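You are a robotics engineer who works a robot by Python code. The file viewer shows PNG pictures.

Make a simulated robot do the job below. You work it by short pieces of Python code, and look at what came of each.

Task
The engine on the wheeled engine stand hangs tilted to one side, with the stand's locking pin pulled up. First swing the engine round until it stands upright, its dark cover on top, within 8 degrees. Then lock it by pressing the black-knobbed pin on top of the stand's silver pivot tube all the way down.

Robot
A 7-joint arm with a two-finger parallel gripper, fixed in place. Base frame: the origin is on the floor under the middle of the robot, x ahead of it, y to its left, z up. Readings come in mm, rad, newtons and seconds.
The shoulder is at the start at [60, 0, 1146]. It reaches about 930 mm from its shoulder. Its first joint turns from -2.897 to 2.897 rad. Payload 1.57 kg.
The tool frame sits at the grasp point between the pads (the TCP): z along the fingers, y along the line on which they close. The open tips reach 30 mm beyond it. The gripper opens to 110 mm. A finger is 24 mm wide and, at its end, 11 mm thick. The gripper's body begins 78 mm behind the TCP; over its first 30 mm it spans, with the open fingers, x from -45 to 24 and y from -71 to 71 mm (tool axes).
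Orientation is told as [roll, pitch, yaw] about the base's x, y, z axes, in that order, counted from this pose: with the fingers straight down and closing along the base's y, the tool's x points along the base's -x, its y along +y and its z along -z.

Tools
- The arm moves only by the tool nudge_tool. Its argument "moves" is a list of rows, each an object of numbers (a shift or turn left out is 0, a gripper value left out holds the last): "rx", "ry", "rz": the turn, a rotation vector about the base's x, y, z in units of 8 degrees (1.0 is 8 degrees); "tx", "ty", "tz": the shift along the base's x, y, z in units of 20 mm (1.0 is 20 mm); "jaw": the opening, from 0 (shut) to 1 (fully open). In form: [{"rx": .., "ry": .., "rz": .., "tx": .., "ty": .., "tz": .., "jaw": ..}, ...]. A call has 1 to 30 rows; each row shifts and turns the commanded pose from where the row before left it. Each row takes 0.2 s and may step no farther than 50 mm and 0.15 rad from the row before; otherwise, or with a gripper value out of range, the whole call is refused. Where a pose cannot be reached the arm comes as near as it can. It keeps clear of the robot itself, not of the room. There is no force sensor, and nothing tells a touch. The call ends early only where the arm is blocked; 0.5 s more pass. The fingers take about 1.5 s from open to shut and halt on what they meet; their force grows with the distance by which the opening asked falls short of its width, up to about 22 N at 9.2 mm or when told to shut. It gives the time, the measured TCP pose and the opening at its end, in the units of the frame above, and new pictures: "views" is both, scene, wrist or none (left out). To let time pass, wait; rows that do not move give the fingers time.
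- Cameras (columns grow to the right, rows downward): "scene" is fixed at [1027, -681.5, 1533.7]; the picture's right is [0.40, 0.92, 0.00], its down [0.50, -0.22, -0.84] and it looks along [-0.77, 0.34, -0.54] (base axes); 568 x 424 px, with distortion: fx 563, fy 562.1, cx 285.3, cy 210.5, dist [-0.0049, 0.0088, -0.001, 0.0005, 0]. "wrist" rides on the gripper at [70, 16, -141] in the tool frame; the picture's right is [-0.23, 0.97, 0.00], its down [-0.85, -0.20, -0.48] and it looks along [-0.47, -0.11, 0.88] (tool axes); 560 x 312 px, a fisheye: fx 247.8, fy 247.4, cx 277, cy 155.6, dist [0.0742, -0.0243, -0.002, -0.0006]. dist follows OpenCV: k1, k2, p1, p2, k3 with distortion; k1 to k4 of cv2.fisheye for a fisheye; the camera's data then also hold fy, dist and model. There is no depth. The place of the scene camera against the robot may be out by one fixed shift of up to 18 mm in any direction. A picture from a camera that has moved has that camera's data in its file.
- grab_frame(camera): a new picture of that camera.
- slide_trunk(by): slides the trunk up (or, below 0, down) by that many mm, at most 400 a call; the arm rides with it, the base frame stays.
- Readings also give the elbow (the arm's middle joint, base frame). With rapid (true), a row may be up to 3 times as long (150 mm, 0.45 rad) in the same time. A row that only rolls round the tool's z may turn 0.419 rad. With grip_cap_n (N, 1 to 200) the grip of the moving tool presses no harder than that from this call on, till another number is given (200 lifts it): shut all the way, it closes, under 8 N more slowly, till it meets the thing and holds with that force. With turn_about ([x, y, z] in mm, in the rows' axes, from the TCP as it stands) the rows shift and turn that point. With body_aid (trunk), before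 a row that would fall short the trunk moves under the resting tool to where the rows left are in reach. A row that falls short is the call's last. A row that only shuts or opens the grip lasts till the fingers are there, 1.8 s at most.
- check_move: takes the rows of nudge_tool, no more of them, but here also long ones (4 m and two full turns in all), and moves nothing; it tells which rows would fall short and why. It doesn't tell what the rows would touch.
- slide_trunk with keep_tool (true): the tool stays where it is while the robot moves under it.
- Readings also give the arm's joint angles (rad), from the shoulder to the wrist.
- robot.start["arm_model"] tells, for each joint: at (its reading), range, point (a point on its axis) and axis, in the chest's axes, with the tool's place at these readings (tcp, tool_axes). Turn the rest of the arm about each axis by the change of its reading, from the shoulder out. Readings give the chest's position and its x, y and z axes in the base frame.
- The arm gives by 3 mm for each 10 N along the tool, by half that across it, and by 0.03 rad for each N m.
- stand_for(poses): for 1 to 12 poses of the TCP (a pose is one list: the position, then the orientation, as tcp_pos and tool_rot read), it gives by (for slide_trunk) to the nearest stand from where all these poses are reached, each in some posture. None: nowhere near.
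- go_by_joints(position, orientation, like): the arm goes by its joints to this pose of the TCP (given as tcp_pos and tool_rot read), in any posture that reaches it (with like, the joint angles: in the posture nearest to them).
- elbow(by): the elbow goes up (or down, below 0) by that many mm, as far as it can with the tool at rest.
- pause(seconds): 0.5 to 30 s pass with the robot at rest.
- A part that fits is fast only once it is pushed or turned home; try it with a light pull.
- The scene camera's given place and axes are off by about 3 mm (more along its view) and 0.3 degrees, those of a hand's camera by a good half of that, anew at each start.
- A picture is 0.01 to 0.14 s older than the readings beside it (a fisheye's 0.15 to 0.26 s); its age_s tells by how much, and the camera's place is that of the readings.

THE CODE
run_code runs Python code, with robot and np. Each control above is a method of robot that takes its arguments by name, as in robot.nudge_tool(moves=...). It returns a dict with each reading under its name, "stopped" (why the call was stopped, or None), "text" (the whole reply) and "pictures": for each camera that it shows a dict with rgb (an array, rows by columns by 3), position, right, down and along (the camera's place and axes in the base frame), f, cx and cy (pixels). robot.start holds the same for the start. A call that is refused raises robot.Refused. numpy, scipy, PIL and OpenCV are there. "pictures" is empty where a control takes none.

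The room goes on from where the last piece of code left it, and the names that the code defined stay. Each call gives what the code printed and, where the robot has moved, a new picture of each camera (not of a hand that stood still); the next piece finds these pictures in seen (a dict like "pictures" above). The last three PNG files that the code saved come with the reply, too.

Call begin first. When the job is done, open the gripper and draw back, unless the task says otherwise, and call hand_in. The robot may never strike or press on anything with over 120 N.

Request:
begin()

```text
The code runs in /workdir/runs/start0.
t: 0.0
tcp_pos: [182.8, -440.3, 1238.8]
tool_rot: [0.001, -0.001, 0.0]
opening: 110.0
joint angles: [1.398, 0.213, -0.019, 1.377, -0.63, 1.571, -0.768]
elbow: [76.5, -96.5, 1444.3]
trunk travel left (down, up): [-553.0, 37.0]
chest position: [0.5, -0.1, 1144.3]
chest axes: [[1.0, -0.0004, 0.0], [0.0004, 1.0, 0.0], [0.0, 0.0, 1.0]]
at 0 s; pictures: scene, wrist
```

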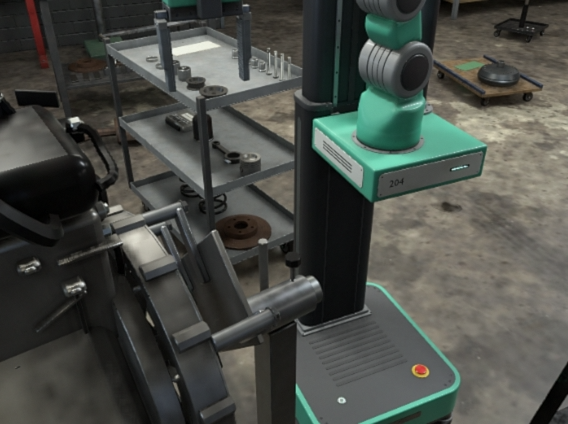

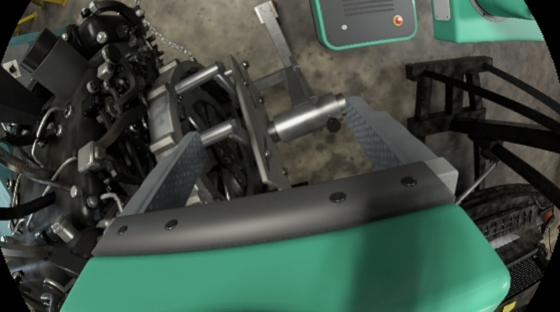

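```python
from PIL import Image
import cv2, json
print(robot.start.keys())
for k,v in robot.start.items():
    if k!='pictures': print(k,v)
for c,p in robot.start['pictures'].items():
    print(c,{k:v for k,v in p.items() if k!='rgb'})
def save(p,name,s=2,crop=None):
    im=p['rgb'] if isinstance(p,dict) else p
    if crop: im=im[crop[1]:crop[3],crop[0]:crop[2]]
    im=cv2.resize(im,None,fx=s,fy=s,interpolation=cv2.INTER_CUBIC)
    Image.fromarray(im).save(name)
P0=robot.start['pictures']
save(P0['scene'],'s.png',2.5); save(P0['wrist'],'w.png',2.5)
```

```text
dict_keys(['stopped', 'text', 't', 'tcp_pos', 'tool_rot', 'opening', 'joint angles', 'elbow', 'trunk travel left (down, up)', 'chest position', 'chest axes', 'pictures', 'arm_model'])
stopped None
text t: 0.0
tcp_pos: [182.8, -440.3, 1238.8]
tool_rot: [0.001, -0.001, 0.0]
opening: 110.0
joint angles: [1.398, 0.213, -0.019, 1.377, -0.63, 1.571, -0.768]
elbow: [76.5, -96.5, 1444.3]
trunk travel left (down, up): [-553.0, 37.0]
chest position: [0.5, -0.1, 1144.3]
chest axes: [[1.0, -0.0004, 0.0], [0.0004, 1.0, 0.0], [0.0, 0.0, 1.0]]
t 0.0
tcp_pos [182.8, -440.3, 1238.8]
tool_rot [0.001, -0.001, 0.0]
opening 110.0
joint angles [1.398, 0.213, -0.019, 1.377, -0.63, 1.571, -0.768]
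elbow [76.5, -96.5, 1444.3]
trunk travel left (down, up) [-553.0, 37.0]
chest position [0.5, -0.1, 1144.3]
chest axes [[1.0, -0.0004, 0.0], [0.0004, 1.0, 0.0], [0.0, 0.0, 1.0]]
arm_model {'at': [1.39801, 0.21345, -0.01937, 1.37672, -0.63041, 1.5708, -0.76742], 'range': [[-2.86234, 2.86234], [-1.46608, 2.05949], [-0.45379, 1.65806], [0.03491, 2.56563], [-1.46608, 1.46608], [-2.00713, 2.00713], [-3.00197, 3.00197]], 'point': [[60.0, 0.0, -164.0], [60.0, 0.1, 0.1], [65.7, -32.6, 152.9], [77.2, -98.2, 299.2], [127.5, -386.7, 336.3], [183.1, -440.4, 336.3], [183.1, -440.4, 266.3]], 'axis': [[0.0, 0.0, -1.0], [0.9851, 0.1719, 0.0], [0.9851, 0.1719, 0.0], [0.9851, 0.1719, 0.0], [0.0, 0.0, -1.0], [0.6945, 0.7195, 0.0], [0.0, -0.0001, -1.0]], 'slides': [False, False, False, False, False, False, False], 'tcp': [183.1, -440.4, 93.3], 'tool_axes': [[-1.0, 0.0003, 0.0], [0.0003, 1.0, -0.0001], [0.0, -0.0001, -1.0]]}
scene {'position': array([1027. , -681.5, 1533.7]), 'right': array([0.4004, 0.9163, 0.    ]), 'down': array([ 0.4988, -0.218 , -0.8389]), 'along': array([-0.7687,  0.3359, -0.5444]), 'f': 563.0, 'cx': 285.3, 'cy': 210.5, 'fy': 562.1, 'dist': array([-0.0049,  0.0088, -0.001 ,  0.0005,  0.    ]), 'model': 'radial', 'age_s': 0.115}
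wrist {'position': array([ 113.9, -422.8, 1380.6]), 'right': array([0.2276, 0.9738, 0.001 ]), 'down': array([ 0.855 , -0.2003,  0.4785]), 'along': array([ 0.4661, -0.1081, -0.8781]), 'f': 247.8, 'cx': 277.0, 'cy': 155.6, 'fy': 247.4, 'dist': array([ 0.0742, -0.0243, -0.002 , -0.0006]), 'model': 'fisheye', 'age_s': 0.207}
at 0 s; pictures: s.png, w.png
```

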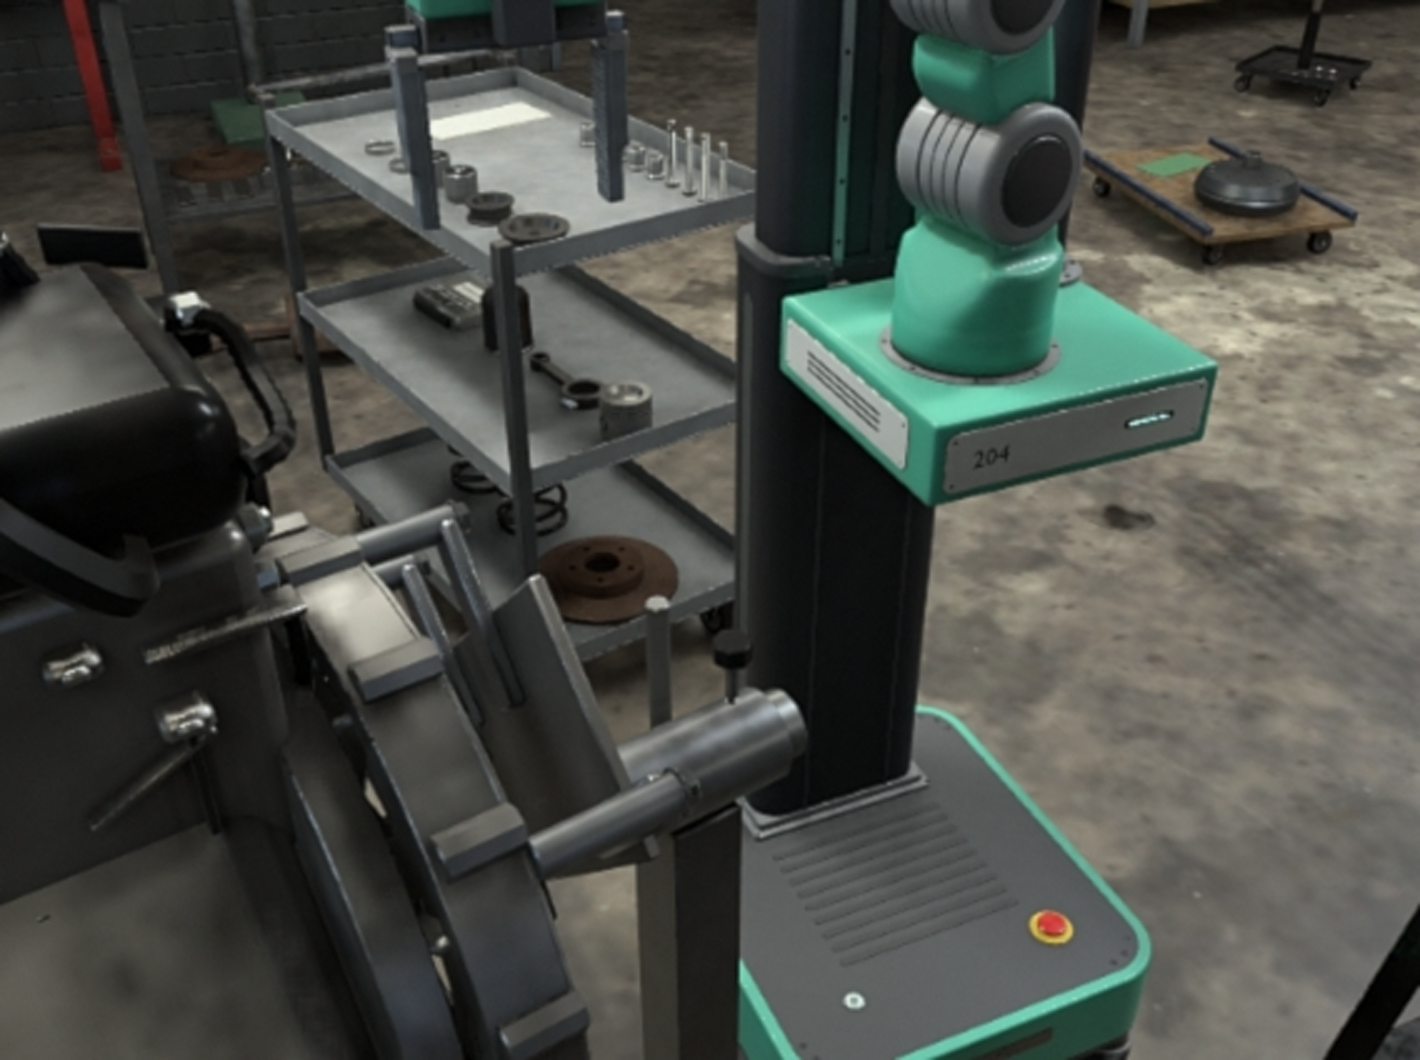

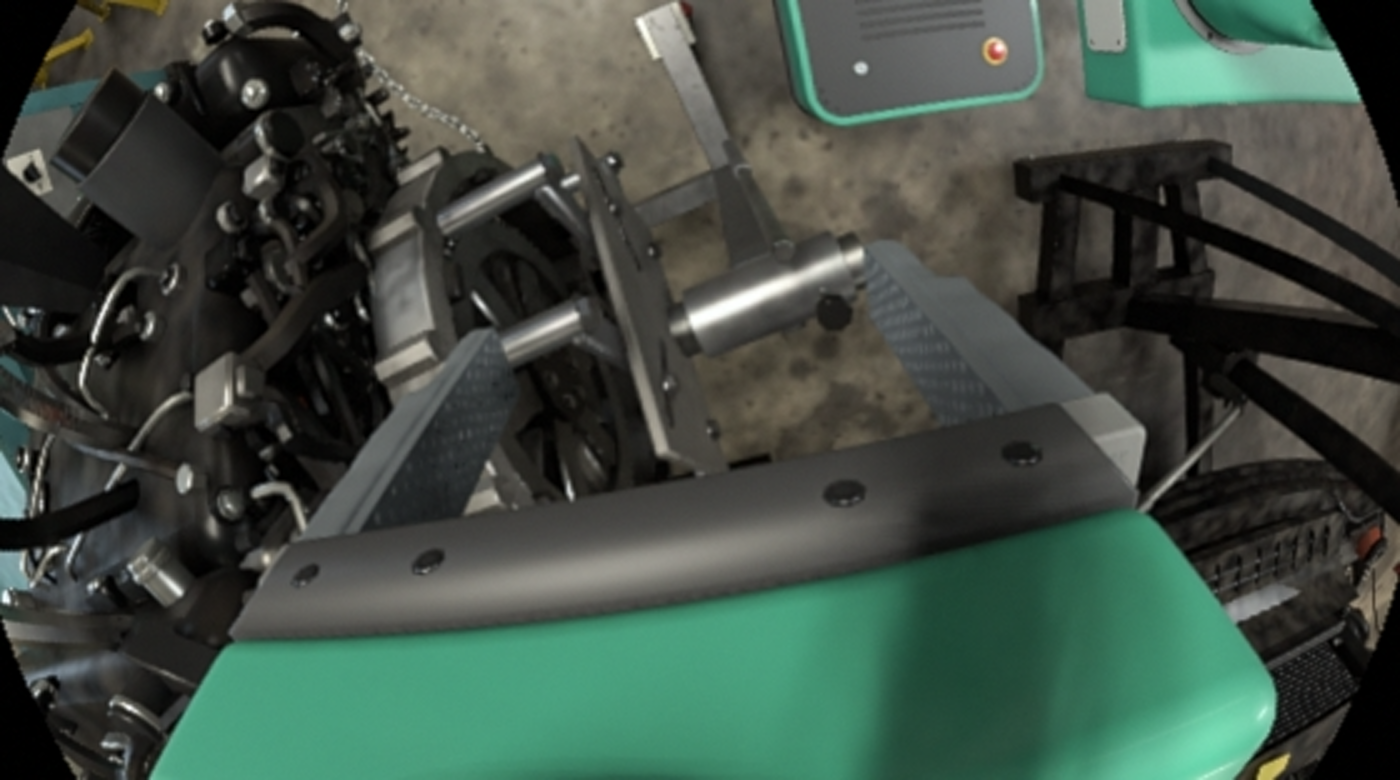

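```python
from scipy.spatial.transform import Rotation as Rot
def Kd(p):
    return np.array([[p['f'],0,p['cx']],[0,p['fy'],p['cy']],[0,0,1.]]),np.array(p['dist'],float)
def Rc(p): return np.array([p['right'],p['down'],p['along']]).T
def ray(p,uv):
    K,d=Kd(p); pt=np.array([[uv]],float)
    n=(cv2.fisheye.undistortPoints(pt,K,d) if p['model']=='fisheye' else cv2.undistortPoints(pt,K,d))[0,0]
    v=Rc(p)@np.array([n[0],n[1],1.]); return np.array(p['position'],float),v/np.linalg.norm(v)
def proj(p,X):
    X=np.atleast_2d(np.array(X,float)); c=(X-p['position'])@Rc(p); K,d=Kd(p)
    if p['model']=='fisheye':
        r=np.hypot(c[:,0],c[:,1]); th=np.arctan2(r,c[:,2]); td=th*(1+d[0]*th**2+d[1]*th**4+d[2]*th**6+d[3]*th**8)
        return np.c_[K[0,0]*td*c[:,0]/(r+1e-9)+K[0,2],K[1,1]*td*c[:,1]/(r+1e-9)+K[1,2]]
    return cv2.projectPoints(c,np.zeros(3),np.zeros(3),K,d)[0][:,0]
def tri(*obs):
    A=np.zeros((3,3));b=np.zeros(3);rs=[ray(p,uv) for p,uv in obs]
    for o,v in rs:
        M=np.eye(3)-np.outer(v,v);A+=M;b+=M@o
    X=np.linalg.solve(A,b)
    return X.round(1),[round(float(np.linalg.norm(np.cross(X-o,v))),1) for o,v in rs]
def onplane(p,uv,ax,val):
    o,v=ray(p,uv); return (o+v*(val-o[ax])/v[ax]).round(1)
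S,W=P0['scene'],P0['wrist']
print('knob',tri((S,(293,259)),(W,(333.5,124.7))))
print('tube end',tri((S,(317,289)),(W,(342,104))))
print('plate corner',tri((S,(214.5,231)),(W,(264,182))), tri((S,(214.5,231)),(W,(231,56))))
print(proj(S,[[182.8,-440.3-55,1208.8],[182.8,-440.3+55,1208.8]]))
save(S,'s.png',5,(100,170,350,400)); save(W,'w.png',6,(150,30,380,210))
```

```text
knob (array([ 313.6, -353.9,  922.8]), [1.1, 1.1])
tube end (array([ 308.3, -307.1,  830.5]), [4.6, 4.6])
plate corner (array([ 338.9, -498.1, 1039.5]), [0.7, 0.7]) (array([ 150.5, -482.5,  918.4]), [33.3, 33.3])
[[179.24133933  90.80266848]
 [244.78253039  80.99715901]]
at 0 s; pictures: s.png, w.png
```

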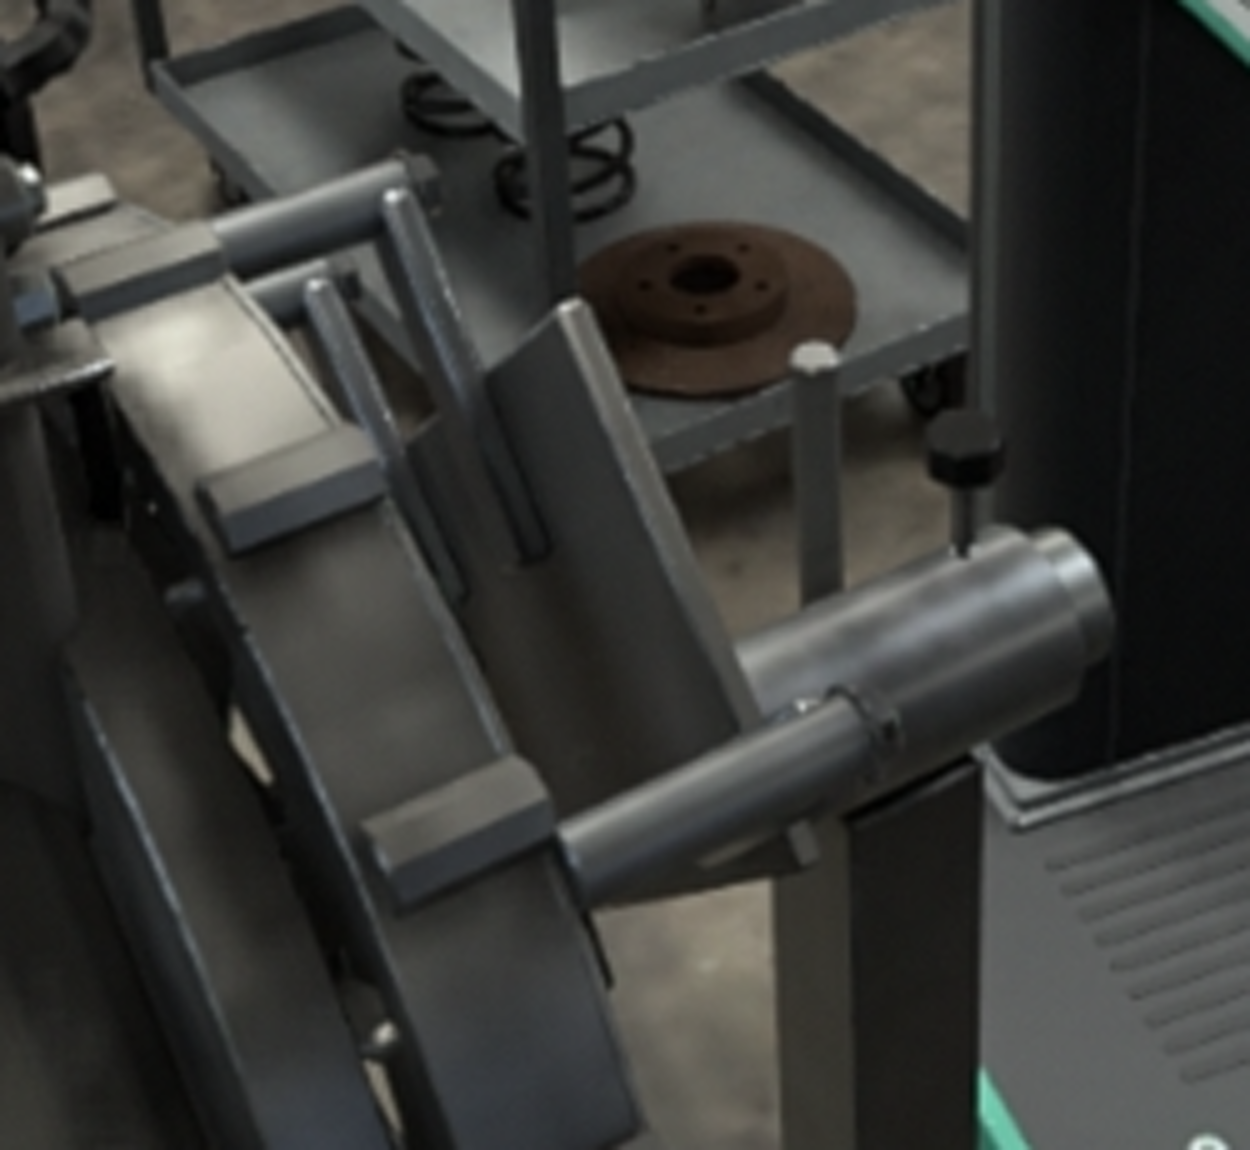

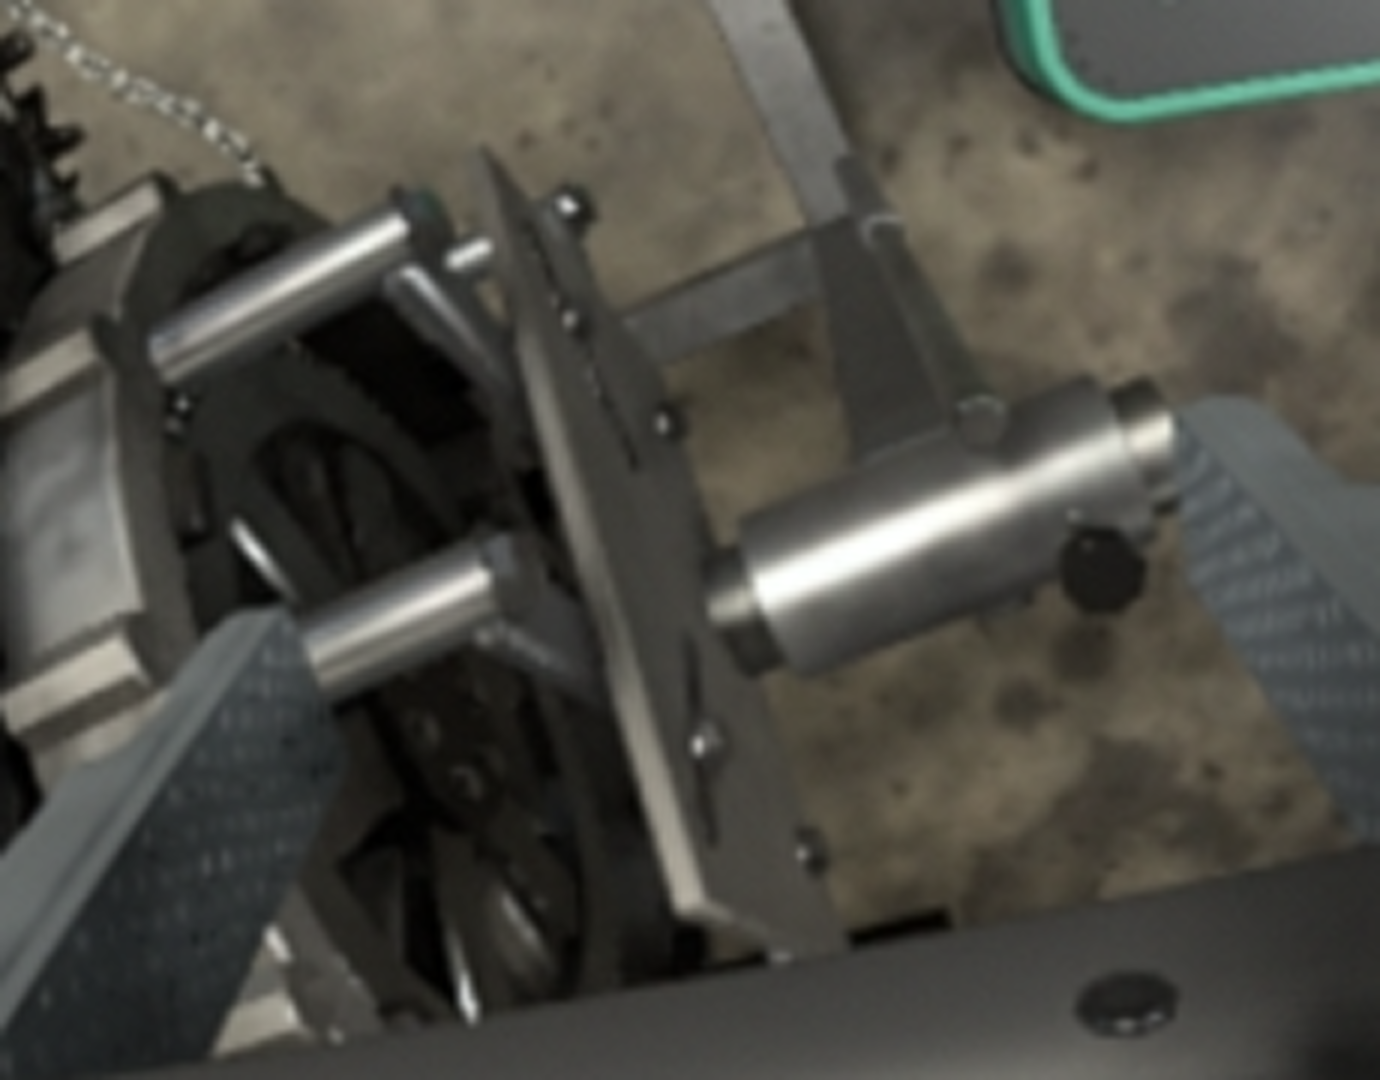

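```python
def sS(x,y): return (100+(x+.5)/5-.5,170+(y+.5)/5-.5)
def sW(x,y): return (150+(x+.5)/6-.5,30+(y+.5)/6-.5)
print('rod top',tri((S,sS(815,355)),(W,sW(980,418))))
print('rod top alt',tri((S,sS(815,355)),(W,sW(880,228))))
print('knob top',tri((S,sS(965,432)),(W,sW(1102,572))))
print('plate corner',tri((S,sS(570,305)),(W,sW(685,912))))
print('plate corner',tri((S,sS(570,305)),(W,sW(525,345))))
print('bolt a',tri((S,sS(420,180)),(W,sW(515,575))))
print('bolt a',tri((S,sS(420,180)),(W,sW(415,215))))
print('bolt b',tri((S,sS(340,280)),(W,sW(415,215))))
print(robot.stand_for(poses=[[330,-250,1150,0,0,0]]))
```

```text
rod top (array([ 250.8, -386.3,  930.2]), [1.0, 1.0])
rod top alt (array([ 197.7, -385.7,  891.5]), [17.4, 17.4])
knob top (array([ 311.9, -354.6,  928.1]), [0.4, 0.4])
plate corner (array([ 337.7, -498.6, 1039.7]), [1.1, 1.1])
plate corner (array([ 200.2, -488.9,  950.8]), [24.9, 24.9])
bolt a (array([ 234.1, -518. , 1029.3]), [2.0, 2.0])
bolt a (array([ 148.3, -514. ,  980.3]), [11.7, 11.7])
bolt b (array([ 147.8, -536.2,  939.4]), [0.3, 0.3])
{'stopped': None, 'text': 'by: 0.0', 'by': 0.0, 'pictures': {}}
at 0 s; pictures: scene, wrist
```

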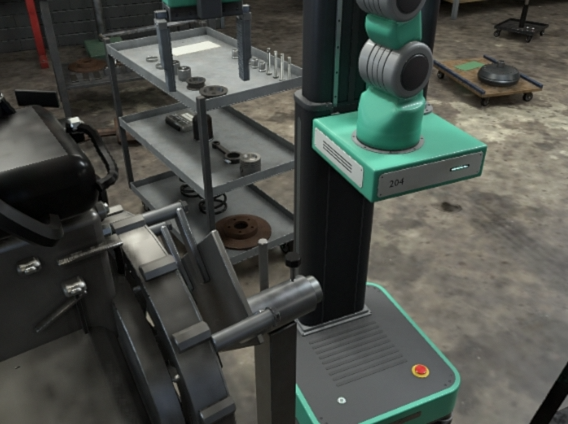

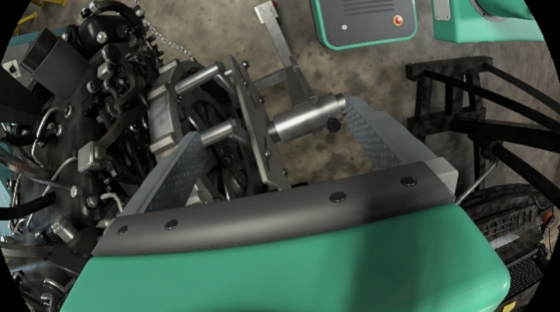

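```python
R0=np.diag([-1.,1,-1])
state={'r':robot.start}
def rpy2R(r): return Rot.from_euler('xyz',r).as_matrix()@R0
def R2rpy(R): return Rot.from_matrix(R@R0.T).as_euler('xyz')
cmd={'p':np.array(robot.start['tcp_pos'],float),'R':rpy2R(robot.start['tool_rot'])}
def rows_to(p,R,p0=None,Ra=None,step=30,rstep=0.12,jaw=None):
    p0=cmd['p'] if p0 is None else p0; Ra=cmd['R'] if Ra is None else Ra
    d=np.array(p,float)-p0; rv=Rot.from_matrix(R@Ra.T).as_rotvec()
    n=int(max(1,np.ceil(np.linalg.norm(d)/step),np.ceil(np.linalg.norm(rv)/rstep)))
    t=d/n/20; r=np.degrees(rv/n)/8
    row=dict(tx=float(t[0]),ty=float(t[1]),tz=float(t[2]),rx=float(r[0]),ry=float(r[1]),rz=float(r[2]))
    if jaw is not None: row['jaw']=jaw
    return [dict(row) for _ in range(n)]
def report(r):
    state['r']=r
    print('t',r['t'],'tcp',r['tcp_pos'],'rot',r['tool_rot'],'open',r['opening'],'stopped',r['stopped'],'q',r['joint angles'],'elbow',r['elbow'],'chest z',r['chest position'][2])
def sync():
    r=state['r']; cmd['p']=np.array(r['tcp_pos'],float); cmd['R']=rpy2R(r['tool_rot'])
def go(p,R=None,step=30,rstep=0.12,jaw=None,views='none',**kw):
    R=cmd['R'] if R is None else R
    rows=rows_to(p,R,step=step,rstep=rstep,jaw=jaw)
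    for i in range(0,len(rows),30):
        r=robot.nudge_tool(moves=rows[i:i+30],views=views,**kw)
        if r['stopped']:
            report(r); print(r['text']); sync(); return r
    cmd['p']=np.array(p,float); cmd['R']=R; report(r); return r
def chk(p,R=None):
    R=cmd['R'] if R is None else R
    print(robot.check_move(moves=rows_to(p,R,step=50,rstep=.15))['text'])
def E(*a):
    R=R0
    for ax,d in a: R=Rot.from_euler(ax,d,degrees=True).as_matrix()@R
    return R
Rv=E(('z',-90),('x',-25))
print(Rv)
chk([330,-300,1260],Rv)
chk([330,-300,1260],E(('z',-90)))
```

```text
[[-2.22044605e-16  1.00000000e+00  0.00000000e+00]
 [ 9.06307787e-01  2.01240755e-16 -4.22618262e-01]
 [-4.22618262e-01 -9.38401050e-17 -9.06307787e-01]]
every row is in reach
every row is in reach
at 0 s; pictures: scene, wrist
```

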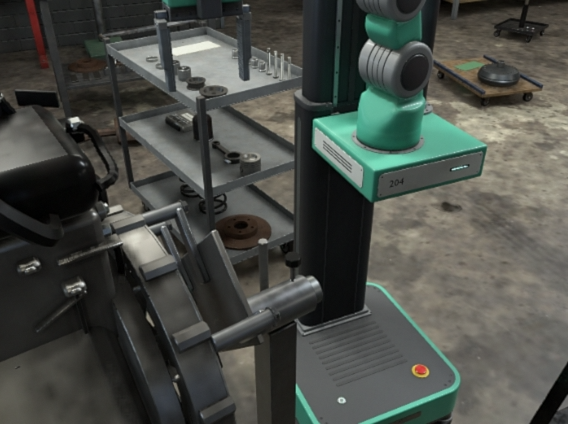

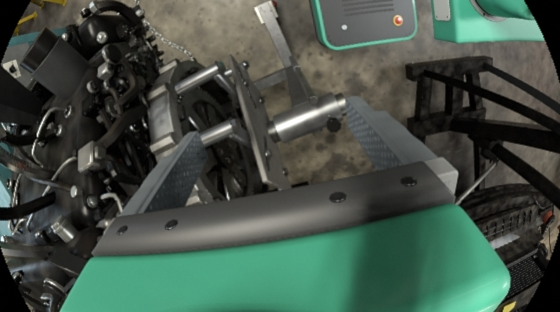

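```python
for t in (30,45,60):
    Rv=E(('z',90),('x',-t))
    print(t); chk([350,-280,1220],Rv)
```

```text
30
every row is in reach
45
would fall short: row 7, 8, 9, 10, 11, 12 (row 7: joint 3, 5 at its end (1 is at the shoulder); short by 6.0 mm and 0.052 rad; another posture of the arm reaches the last pose; with body_aid the robot looks for a place from which the rows are in reach)
60
would fall short: row 6, 7, 8, 9, 10, 11, 12, 13 (row 6: the arm would meet the robot's body; short by 8.0 mm and 0.052 rad; another posture of the arm reaches the last pose; with body_aid the robot looks for a place from which the rows are in reach)
at 0 s; pictures: scene, wrist
```

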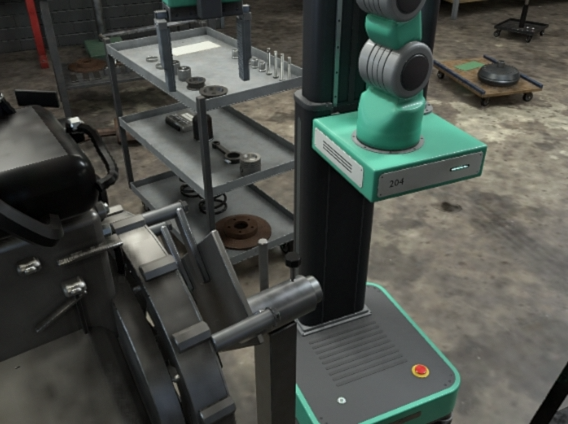

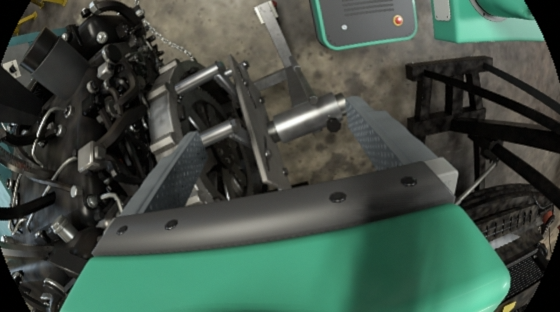

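```python
go([300,-330,1250],R0)
Wa=robot.grab_frame(camera='wrist')['pictures']['wrist']
r=go([350,-280,1220],E(('z',90),('x',-30)),views='both')
Wb=r['pictures']['wrist']
save(Wa,'wa.png',2.5);save(Wb,'wb.png',2.5)
```

```text
t 1.8 tcp [302.8, -329.2, 1253.3] rot [-0.001, 0.001, -0.002] open 110.0 stopped None q [1.03, 0.028, 0.002, 1.534, -0.52, 1.578, -0.51] elbow [85.2, -42.0, 1455.1] chest z 1144.3
t 4.6 tcp [341.3, -289.1, 1226.9] rot [-0.066, 0.444, 1.275] open 110.0 stopped None q [0.778, -0.543, 1.47, 0.332, -1.482, 1.929, -0.644] elbow [107.5, -44.4, 1320.7] chest z 1121.6
at 5 s; pictures: scene, wrist, wa.png, wb.png
```

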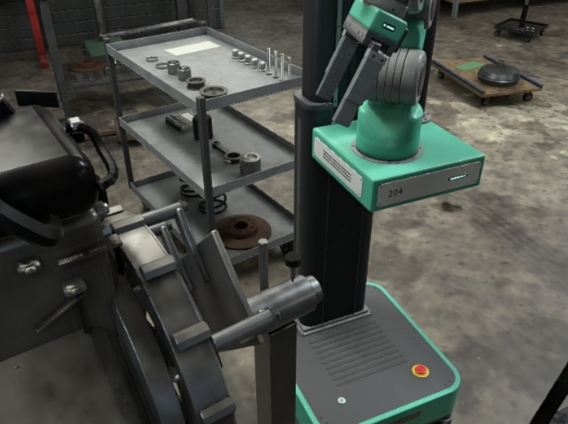

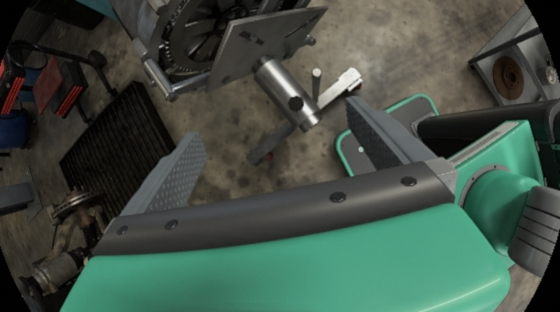

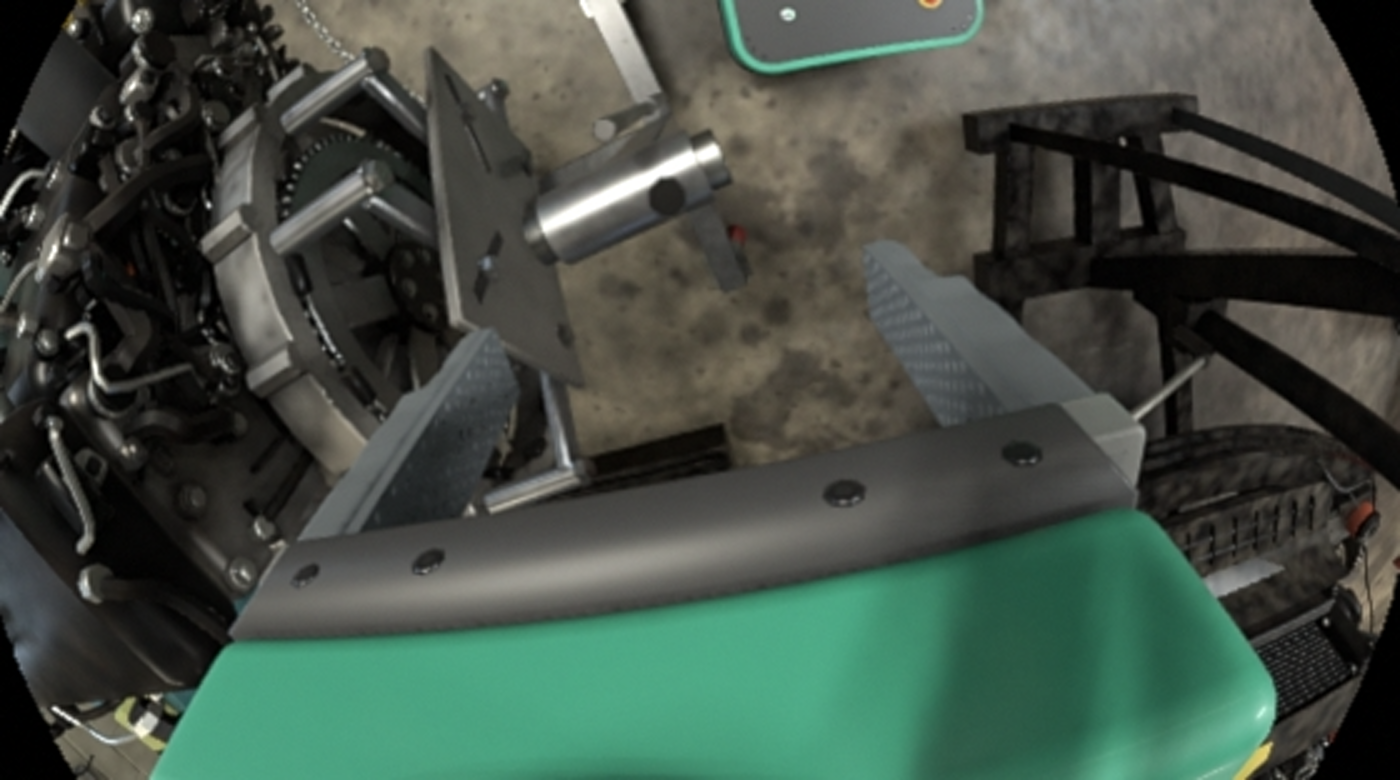

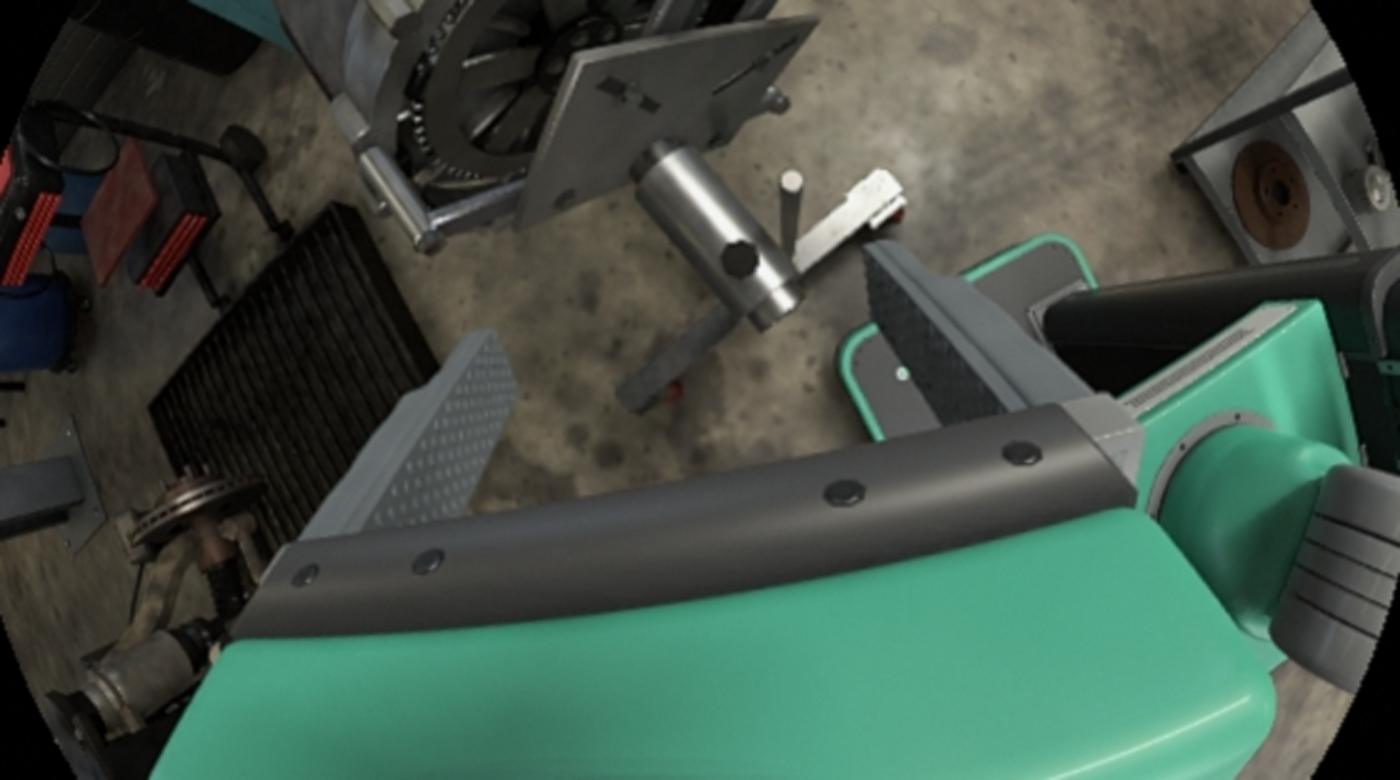

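```python
print(r['text']); sync()
save(Wa,'wa.png',7,(130,0,330,170));save(Wb,'wb.png',7,(180,0,380,170))
```

```text
t: 4.6
tcp_pos: [341.3, -289.1, 1226.9]
tool_rot: [-0.066, 0.444, 1.275]
opening: 110.0
joint angles: [0.778, -0.543, 1.47, 0.332, -1.482, 1.929, -0.644]
elbow: [107.5, -44.4, 1320.7]
out of reach, approached as far as the arm can: row 12 (row 12: joint 3, 5 at its end (1 is at the shoulder); short by 3.0 mm and 0.052 rad)
joints allow a turn about the tool's z of: [3.665, -2.269]
trunk travel left (down, up): [-553.0, 37.0]
chest position: [-1.4, -0.7, 1121.6]
chest axes: [[1.0, 0.0, 0.0002], [0.0, 1.0, -0.0001], [-0.0002, 0.0001, 1.0]]
at 5 s; pictures: wa.png, wb.png
```

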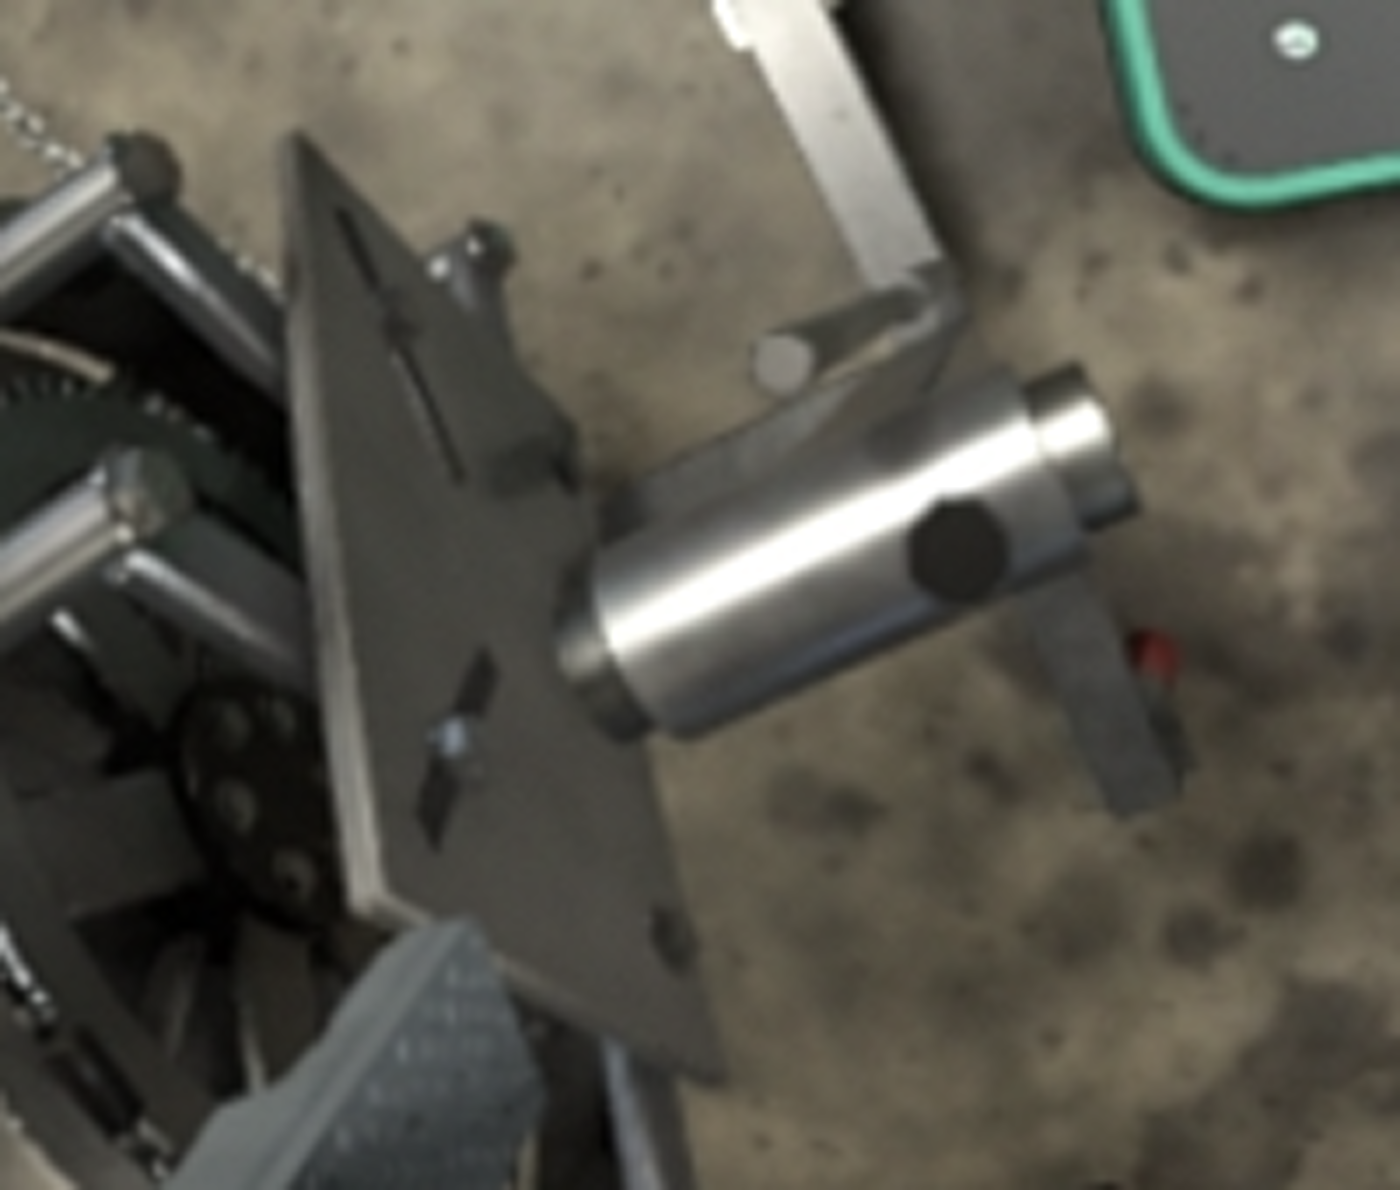

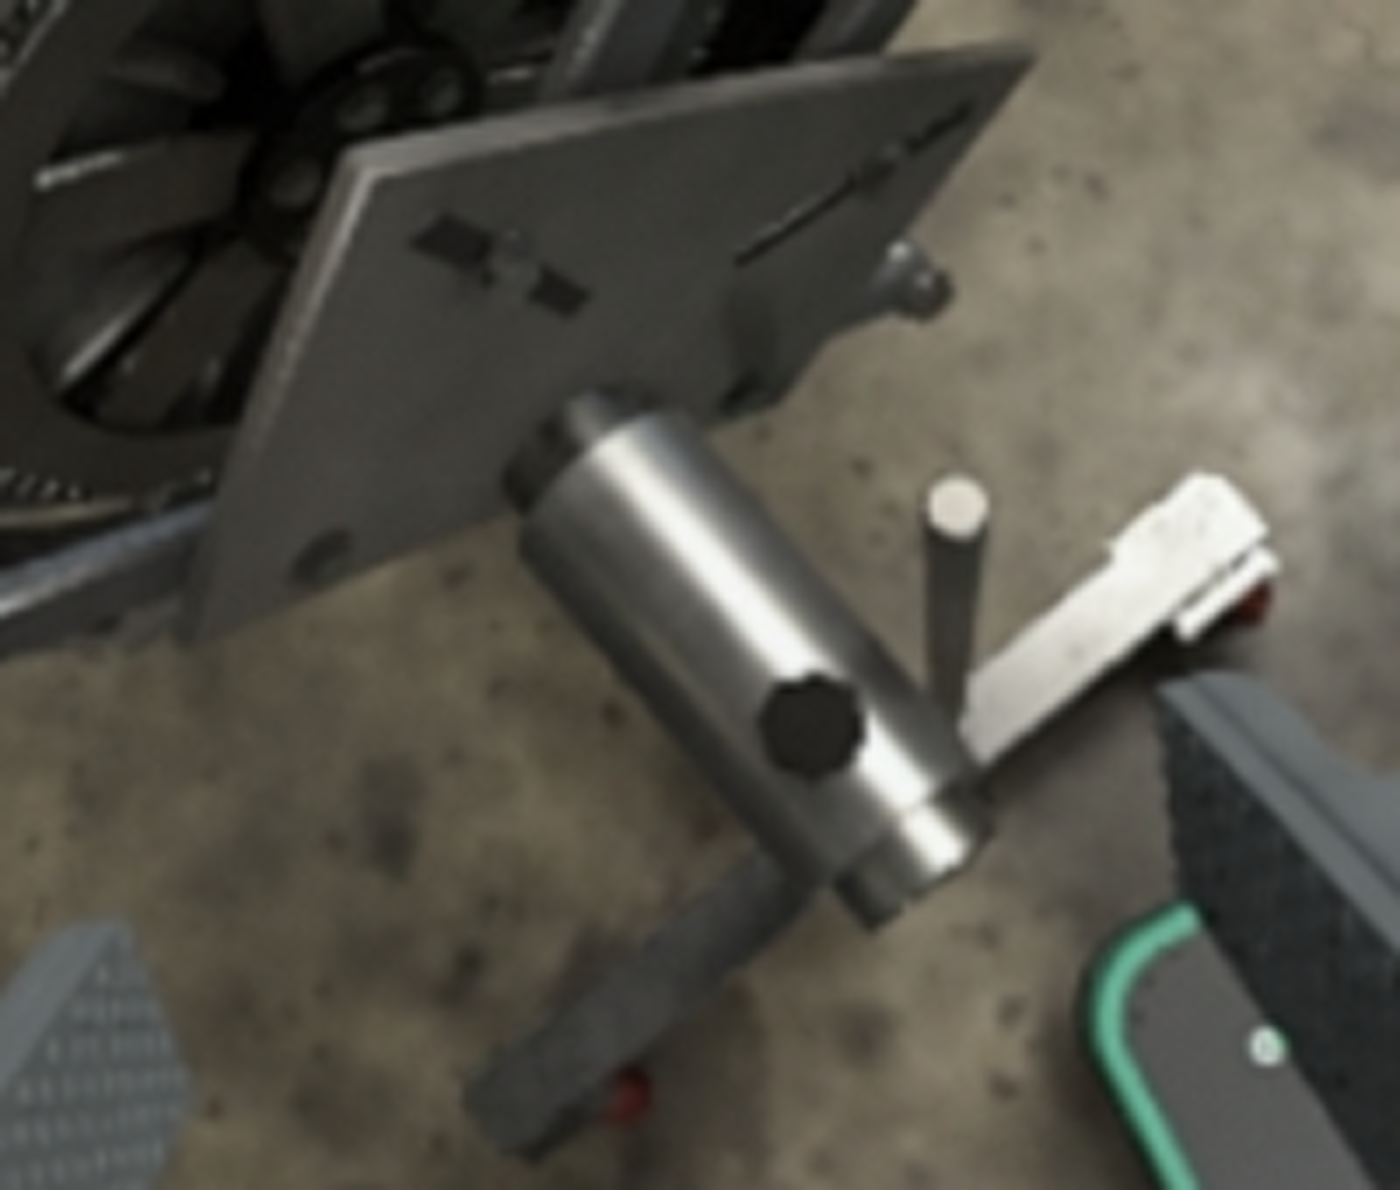

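```python
def cr(x0,y0,s): return lambda x,y:(x0+(x+.5)/s-.5,y0+(y+.5)/s-.5)
a=cr(130,0,7); b=cr(180,0,7)
print('knob',tri((Wa,a(958,550)),(Wb,b(812,725)),(W,sW(1102,572))), tri((Wa,a(958,550)),(Wb,b(812,725)),(W,sW(1102,572)),(S,sS(965,432))))
print('rod',tri((Wa,a(783,362)),(Wb,b(957,505)),(W,sW(980,418))),tri((Wa,a(783,362)),(Wb,b(957,505)),(W,sW(980,418)),(S,sS(815,355))))
print('C1',tri((Wa,a(378,903)),(Wb,b(368,175)),(W,sW(700,908))),tri((Wa,a(378,903)),(Wb,b(368,175)),(W,sW(700,908)),(S,sS(580,303))))
print('C2',tri((Wa,a(298,130)),(Wb,b(1037,52)),(W,sW(485,148))))
print('C3',tri((Wa,a(727,1082)),(Wb,b(192,645))),tri((Wa,a(727,1082)),(Wb,b(192,645)),(S,sS(815,858))))
print('bolt a',tri((Wa,a(160,495)),(W,sW(525,575)),(S,sS(430,180))))
print('bolt b',tri((Wa,a(155,168)),(W,sW(425,215)),(S,sS(345,280))))
print('bolt c',tri((Wa,a(490,250)),(W,sW(575,205)),(Wb,b(925,290))))
print('bolt d',tri((Wa,(584/2.5,470/2.5)),(Wb,(430/2.5,244/2.5)),(S,sS(880,725))))
for n,p,uv in [('a',Wa,a(1112,445)),('a',Wa,a(590,650)),('b',Wb,b(935,875)),('b',Wb,b(565,445))]:
    print(n,onplane(p,uv,2,850))
print('floor',onplane(Wb,b(1230,500),2,110),onplane(Wb,b(495,1130),2,110))
```

```text
knob (array([ 318. , -354.4,  913.9]), [4.6, 5.1, 2.3]) (array([ 314.8, -354.3,  927.6]), [3.9, 7.6, 2.3, 2.6])
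rod (array([ 255.3, -387.3,  918.9]), [4.2, 6.2, 3.0]) (array([ 253.9, -386.7,  929.9]), [3.8, 7.7, 3.0, 2.6])
C1 (array([ 344.4, -497.4, 1028.1]), [5.4, 4.8, 2.0]) (array([ 340.6, -494.3, 1037.7]), [4.5, 7.7, 1.6, 4.2])
C2 (array([ 140.7, -535.6,  827. ]), [6.1, 8.8, 3.3])
C3 (array([ 488.8, -488.4,  852.1]), [2.1, 2.1]) (array([ 465.2, -469.6,  909.2]), [4.3, 6.1, 3.5])
bolt a (array([ 233.8, -514.3, 1028. ]), [2.0, 1.8, 2.3])
bolt b (array([ 148.4, -533.2,  938.2]), [1.8, 0.4, 1.8])
bolt c (array([ 187.5, -535.9,  657.1]), [5.2, 4.7, 9.6])
bolt d (array([ 501.6, -464.6,  993.2]), [6.1, 7.4, 2.0])
a [ 303.1 -305.7  850. ]
a [ 326.2 -483.3  850. ]
b [ 310.9 -308.4  850. ]
b [ 350.2 -485.1  850. ]
floor [ -20.8 -490.7  110. ] [ 683.9 -324.1  110. ]
at 5 s; pictures: none, as the robot has not moved
```

```python
def go(p,R=None,step=30,rstep=0.12,jaw=None,views='none',**kw):
    R=cmd['R'] if R is None else R
    rows=rows_to(p,R,step=step,rstep=rstep,jaw=jaw)
    for i in range(0,len(rows),30):
        r=robot.nudge_tool(moves=rows[i:i+30],views=views,**kw)
        if r['stopped'] or 'out of reach' in r['text']:
            print('!!',r['text']); state['r']=r; sync(); return r
    cmd['p']=np.array(p,float); cmd['R']=R; report(r); return r
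def snap(w=0.7):
    r=robot.pause(seconds=w); state['r']=r
    print('rest',r['tcp_pos'],r['tool_rot'],r['opening'])
    return robot.grab_frame(camera='wrist')['pictures']['wrist'],robot.grab_frame(camera='scene')['pictures']['scene']
Wb,_=snap(); sync()
go([300,-350,1280],R0)
Wa,_=snap()
chk([300,-420,1330],E(('x',-35)))
save(Wa,'wa.png',2.5);save(Wb,'wb.png',2.5)
```

```text
rest [341.4, -289.4, 1227.0] [-0.066, 0.442, 1.274] 110.0
t 8.1 tcp [301.4, -350.0, 1279.1] rot [0.002, -0.005, -0.002] open 110.0 stopped None q [0.967, -0.227, 0.791, 0.733, 0.021, 1.843, -0.984] elbow [104.4, -62.7, 1386.6] chest z 1121.6
rest [301.4, -350.1, 1278.9] [0.0, -0.003, 0.0] 110.0
every row is in reach
at 9 s; pictures: scene, wrist, wa.png, wb.png
```

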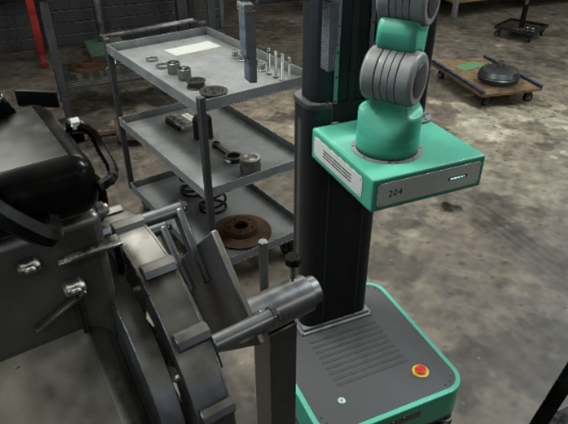

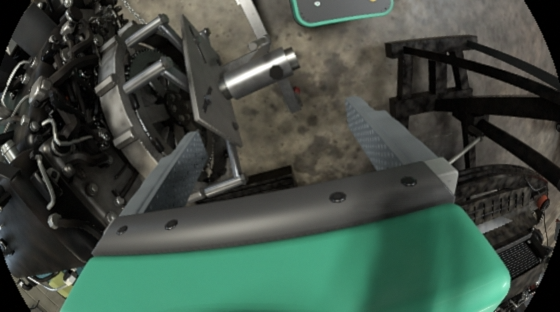

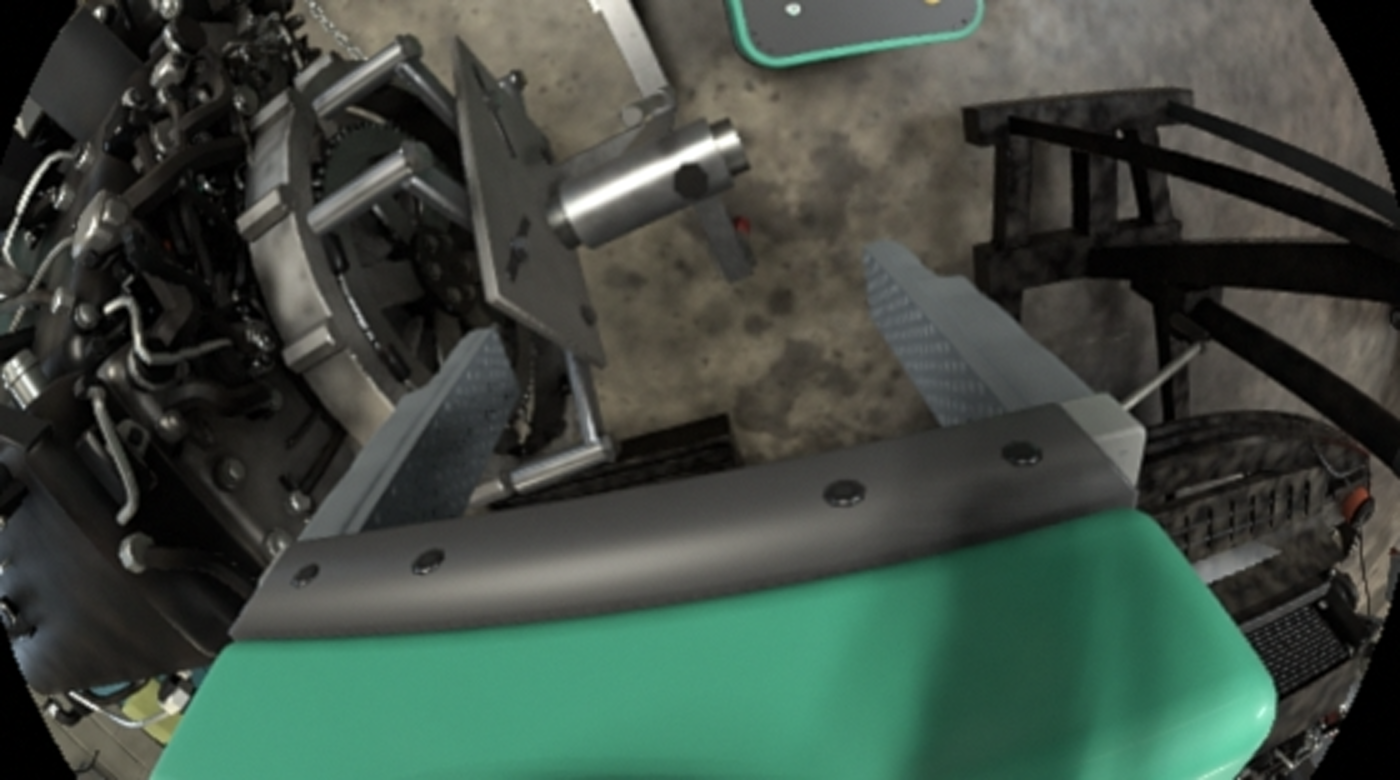

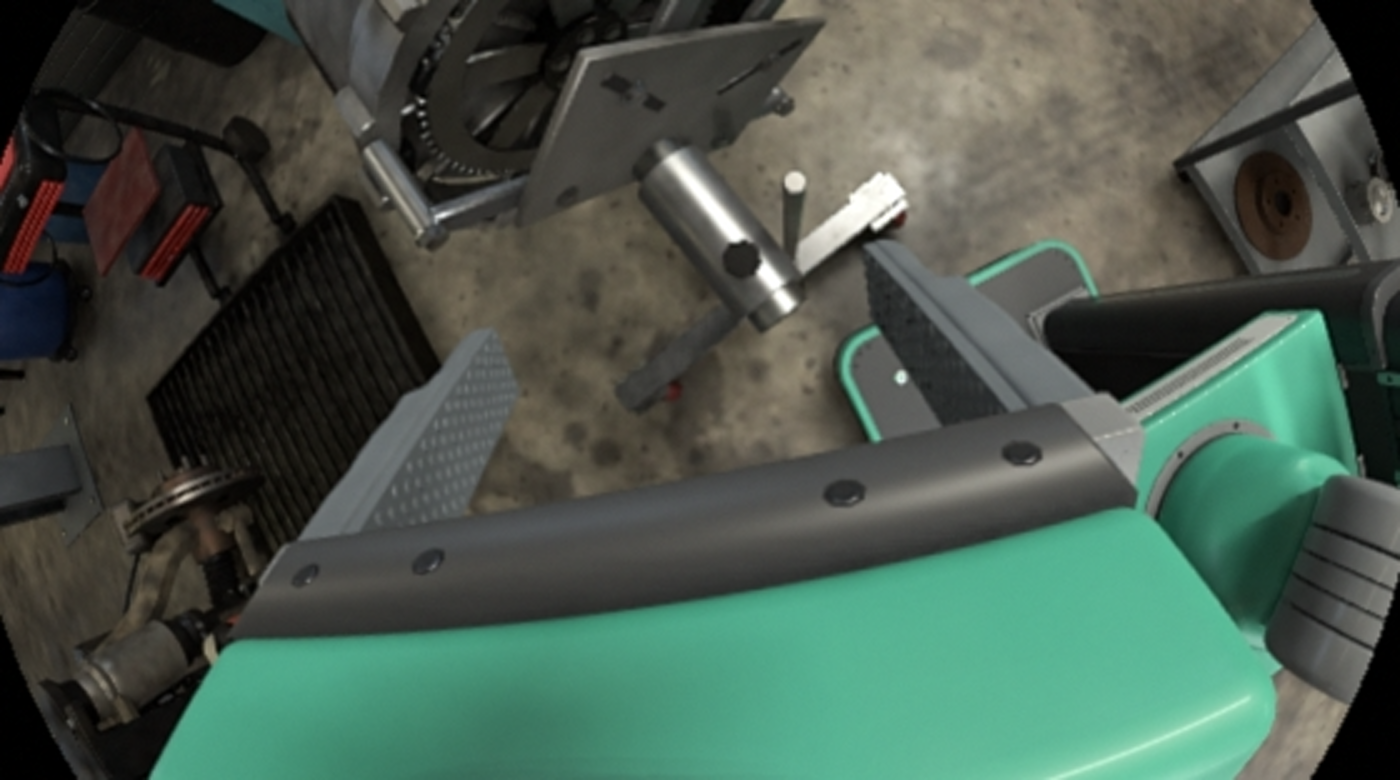

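```python
go([300,-420,1330],E(('x',-35)))
Wc,_=snap()
def gam(p,g=0.6): return (255*(p['rgb']/255.)**g).astype(np.uint8)
save(gam(Wc),'wc.png',2.5)
chk([330,-450,1330],E(('y',25),('x',-35)))
```

```text
t 10.6 tcp [301.5, -419.6, 1331.0] rot [-0.604, -0.002, -0.003] open 110.0 stopped None q [1.066, -0.124, 1.096, 0.019, -1.436, 1.852, 0.29] elbow [123.9, -111.8, 1334.9] chest z 1121.6
rest [301.7, -420.0, 1330.8] [-0.603, 0.0, -0.001] 110.0
would fall short: row 1, 2, 3 (row 1: the arm would meet the robot's body; short by 7.0 mm and 0.07 rad; no clear posture reaches the last pose from here; it does with the tool turned by [0.0, -0.436, 0.297] rad about the base axes; with body_aid the robot looks for a place from which the rows are in reach)
at 11 s; pictures: scene, wrist, wc.png
```

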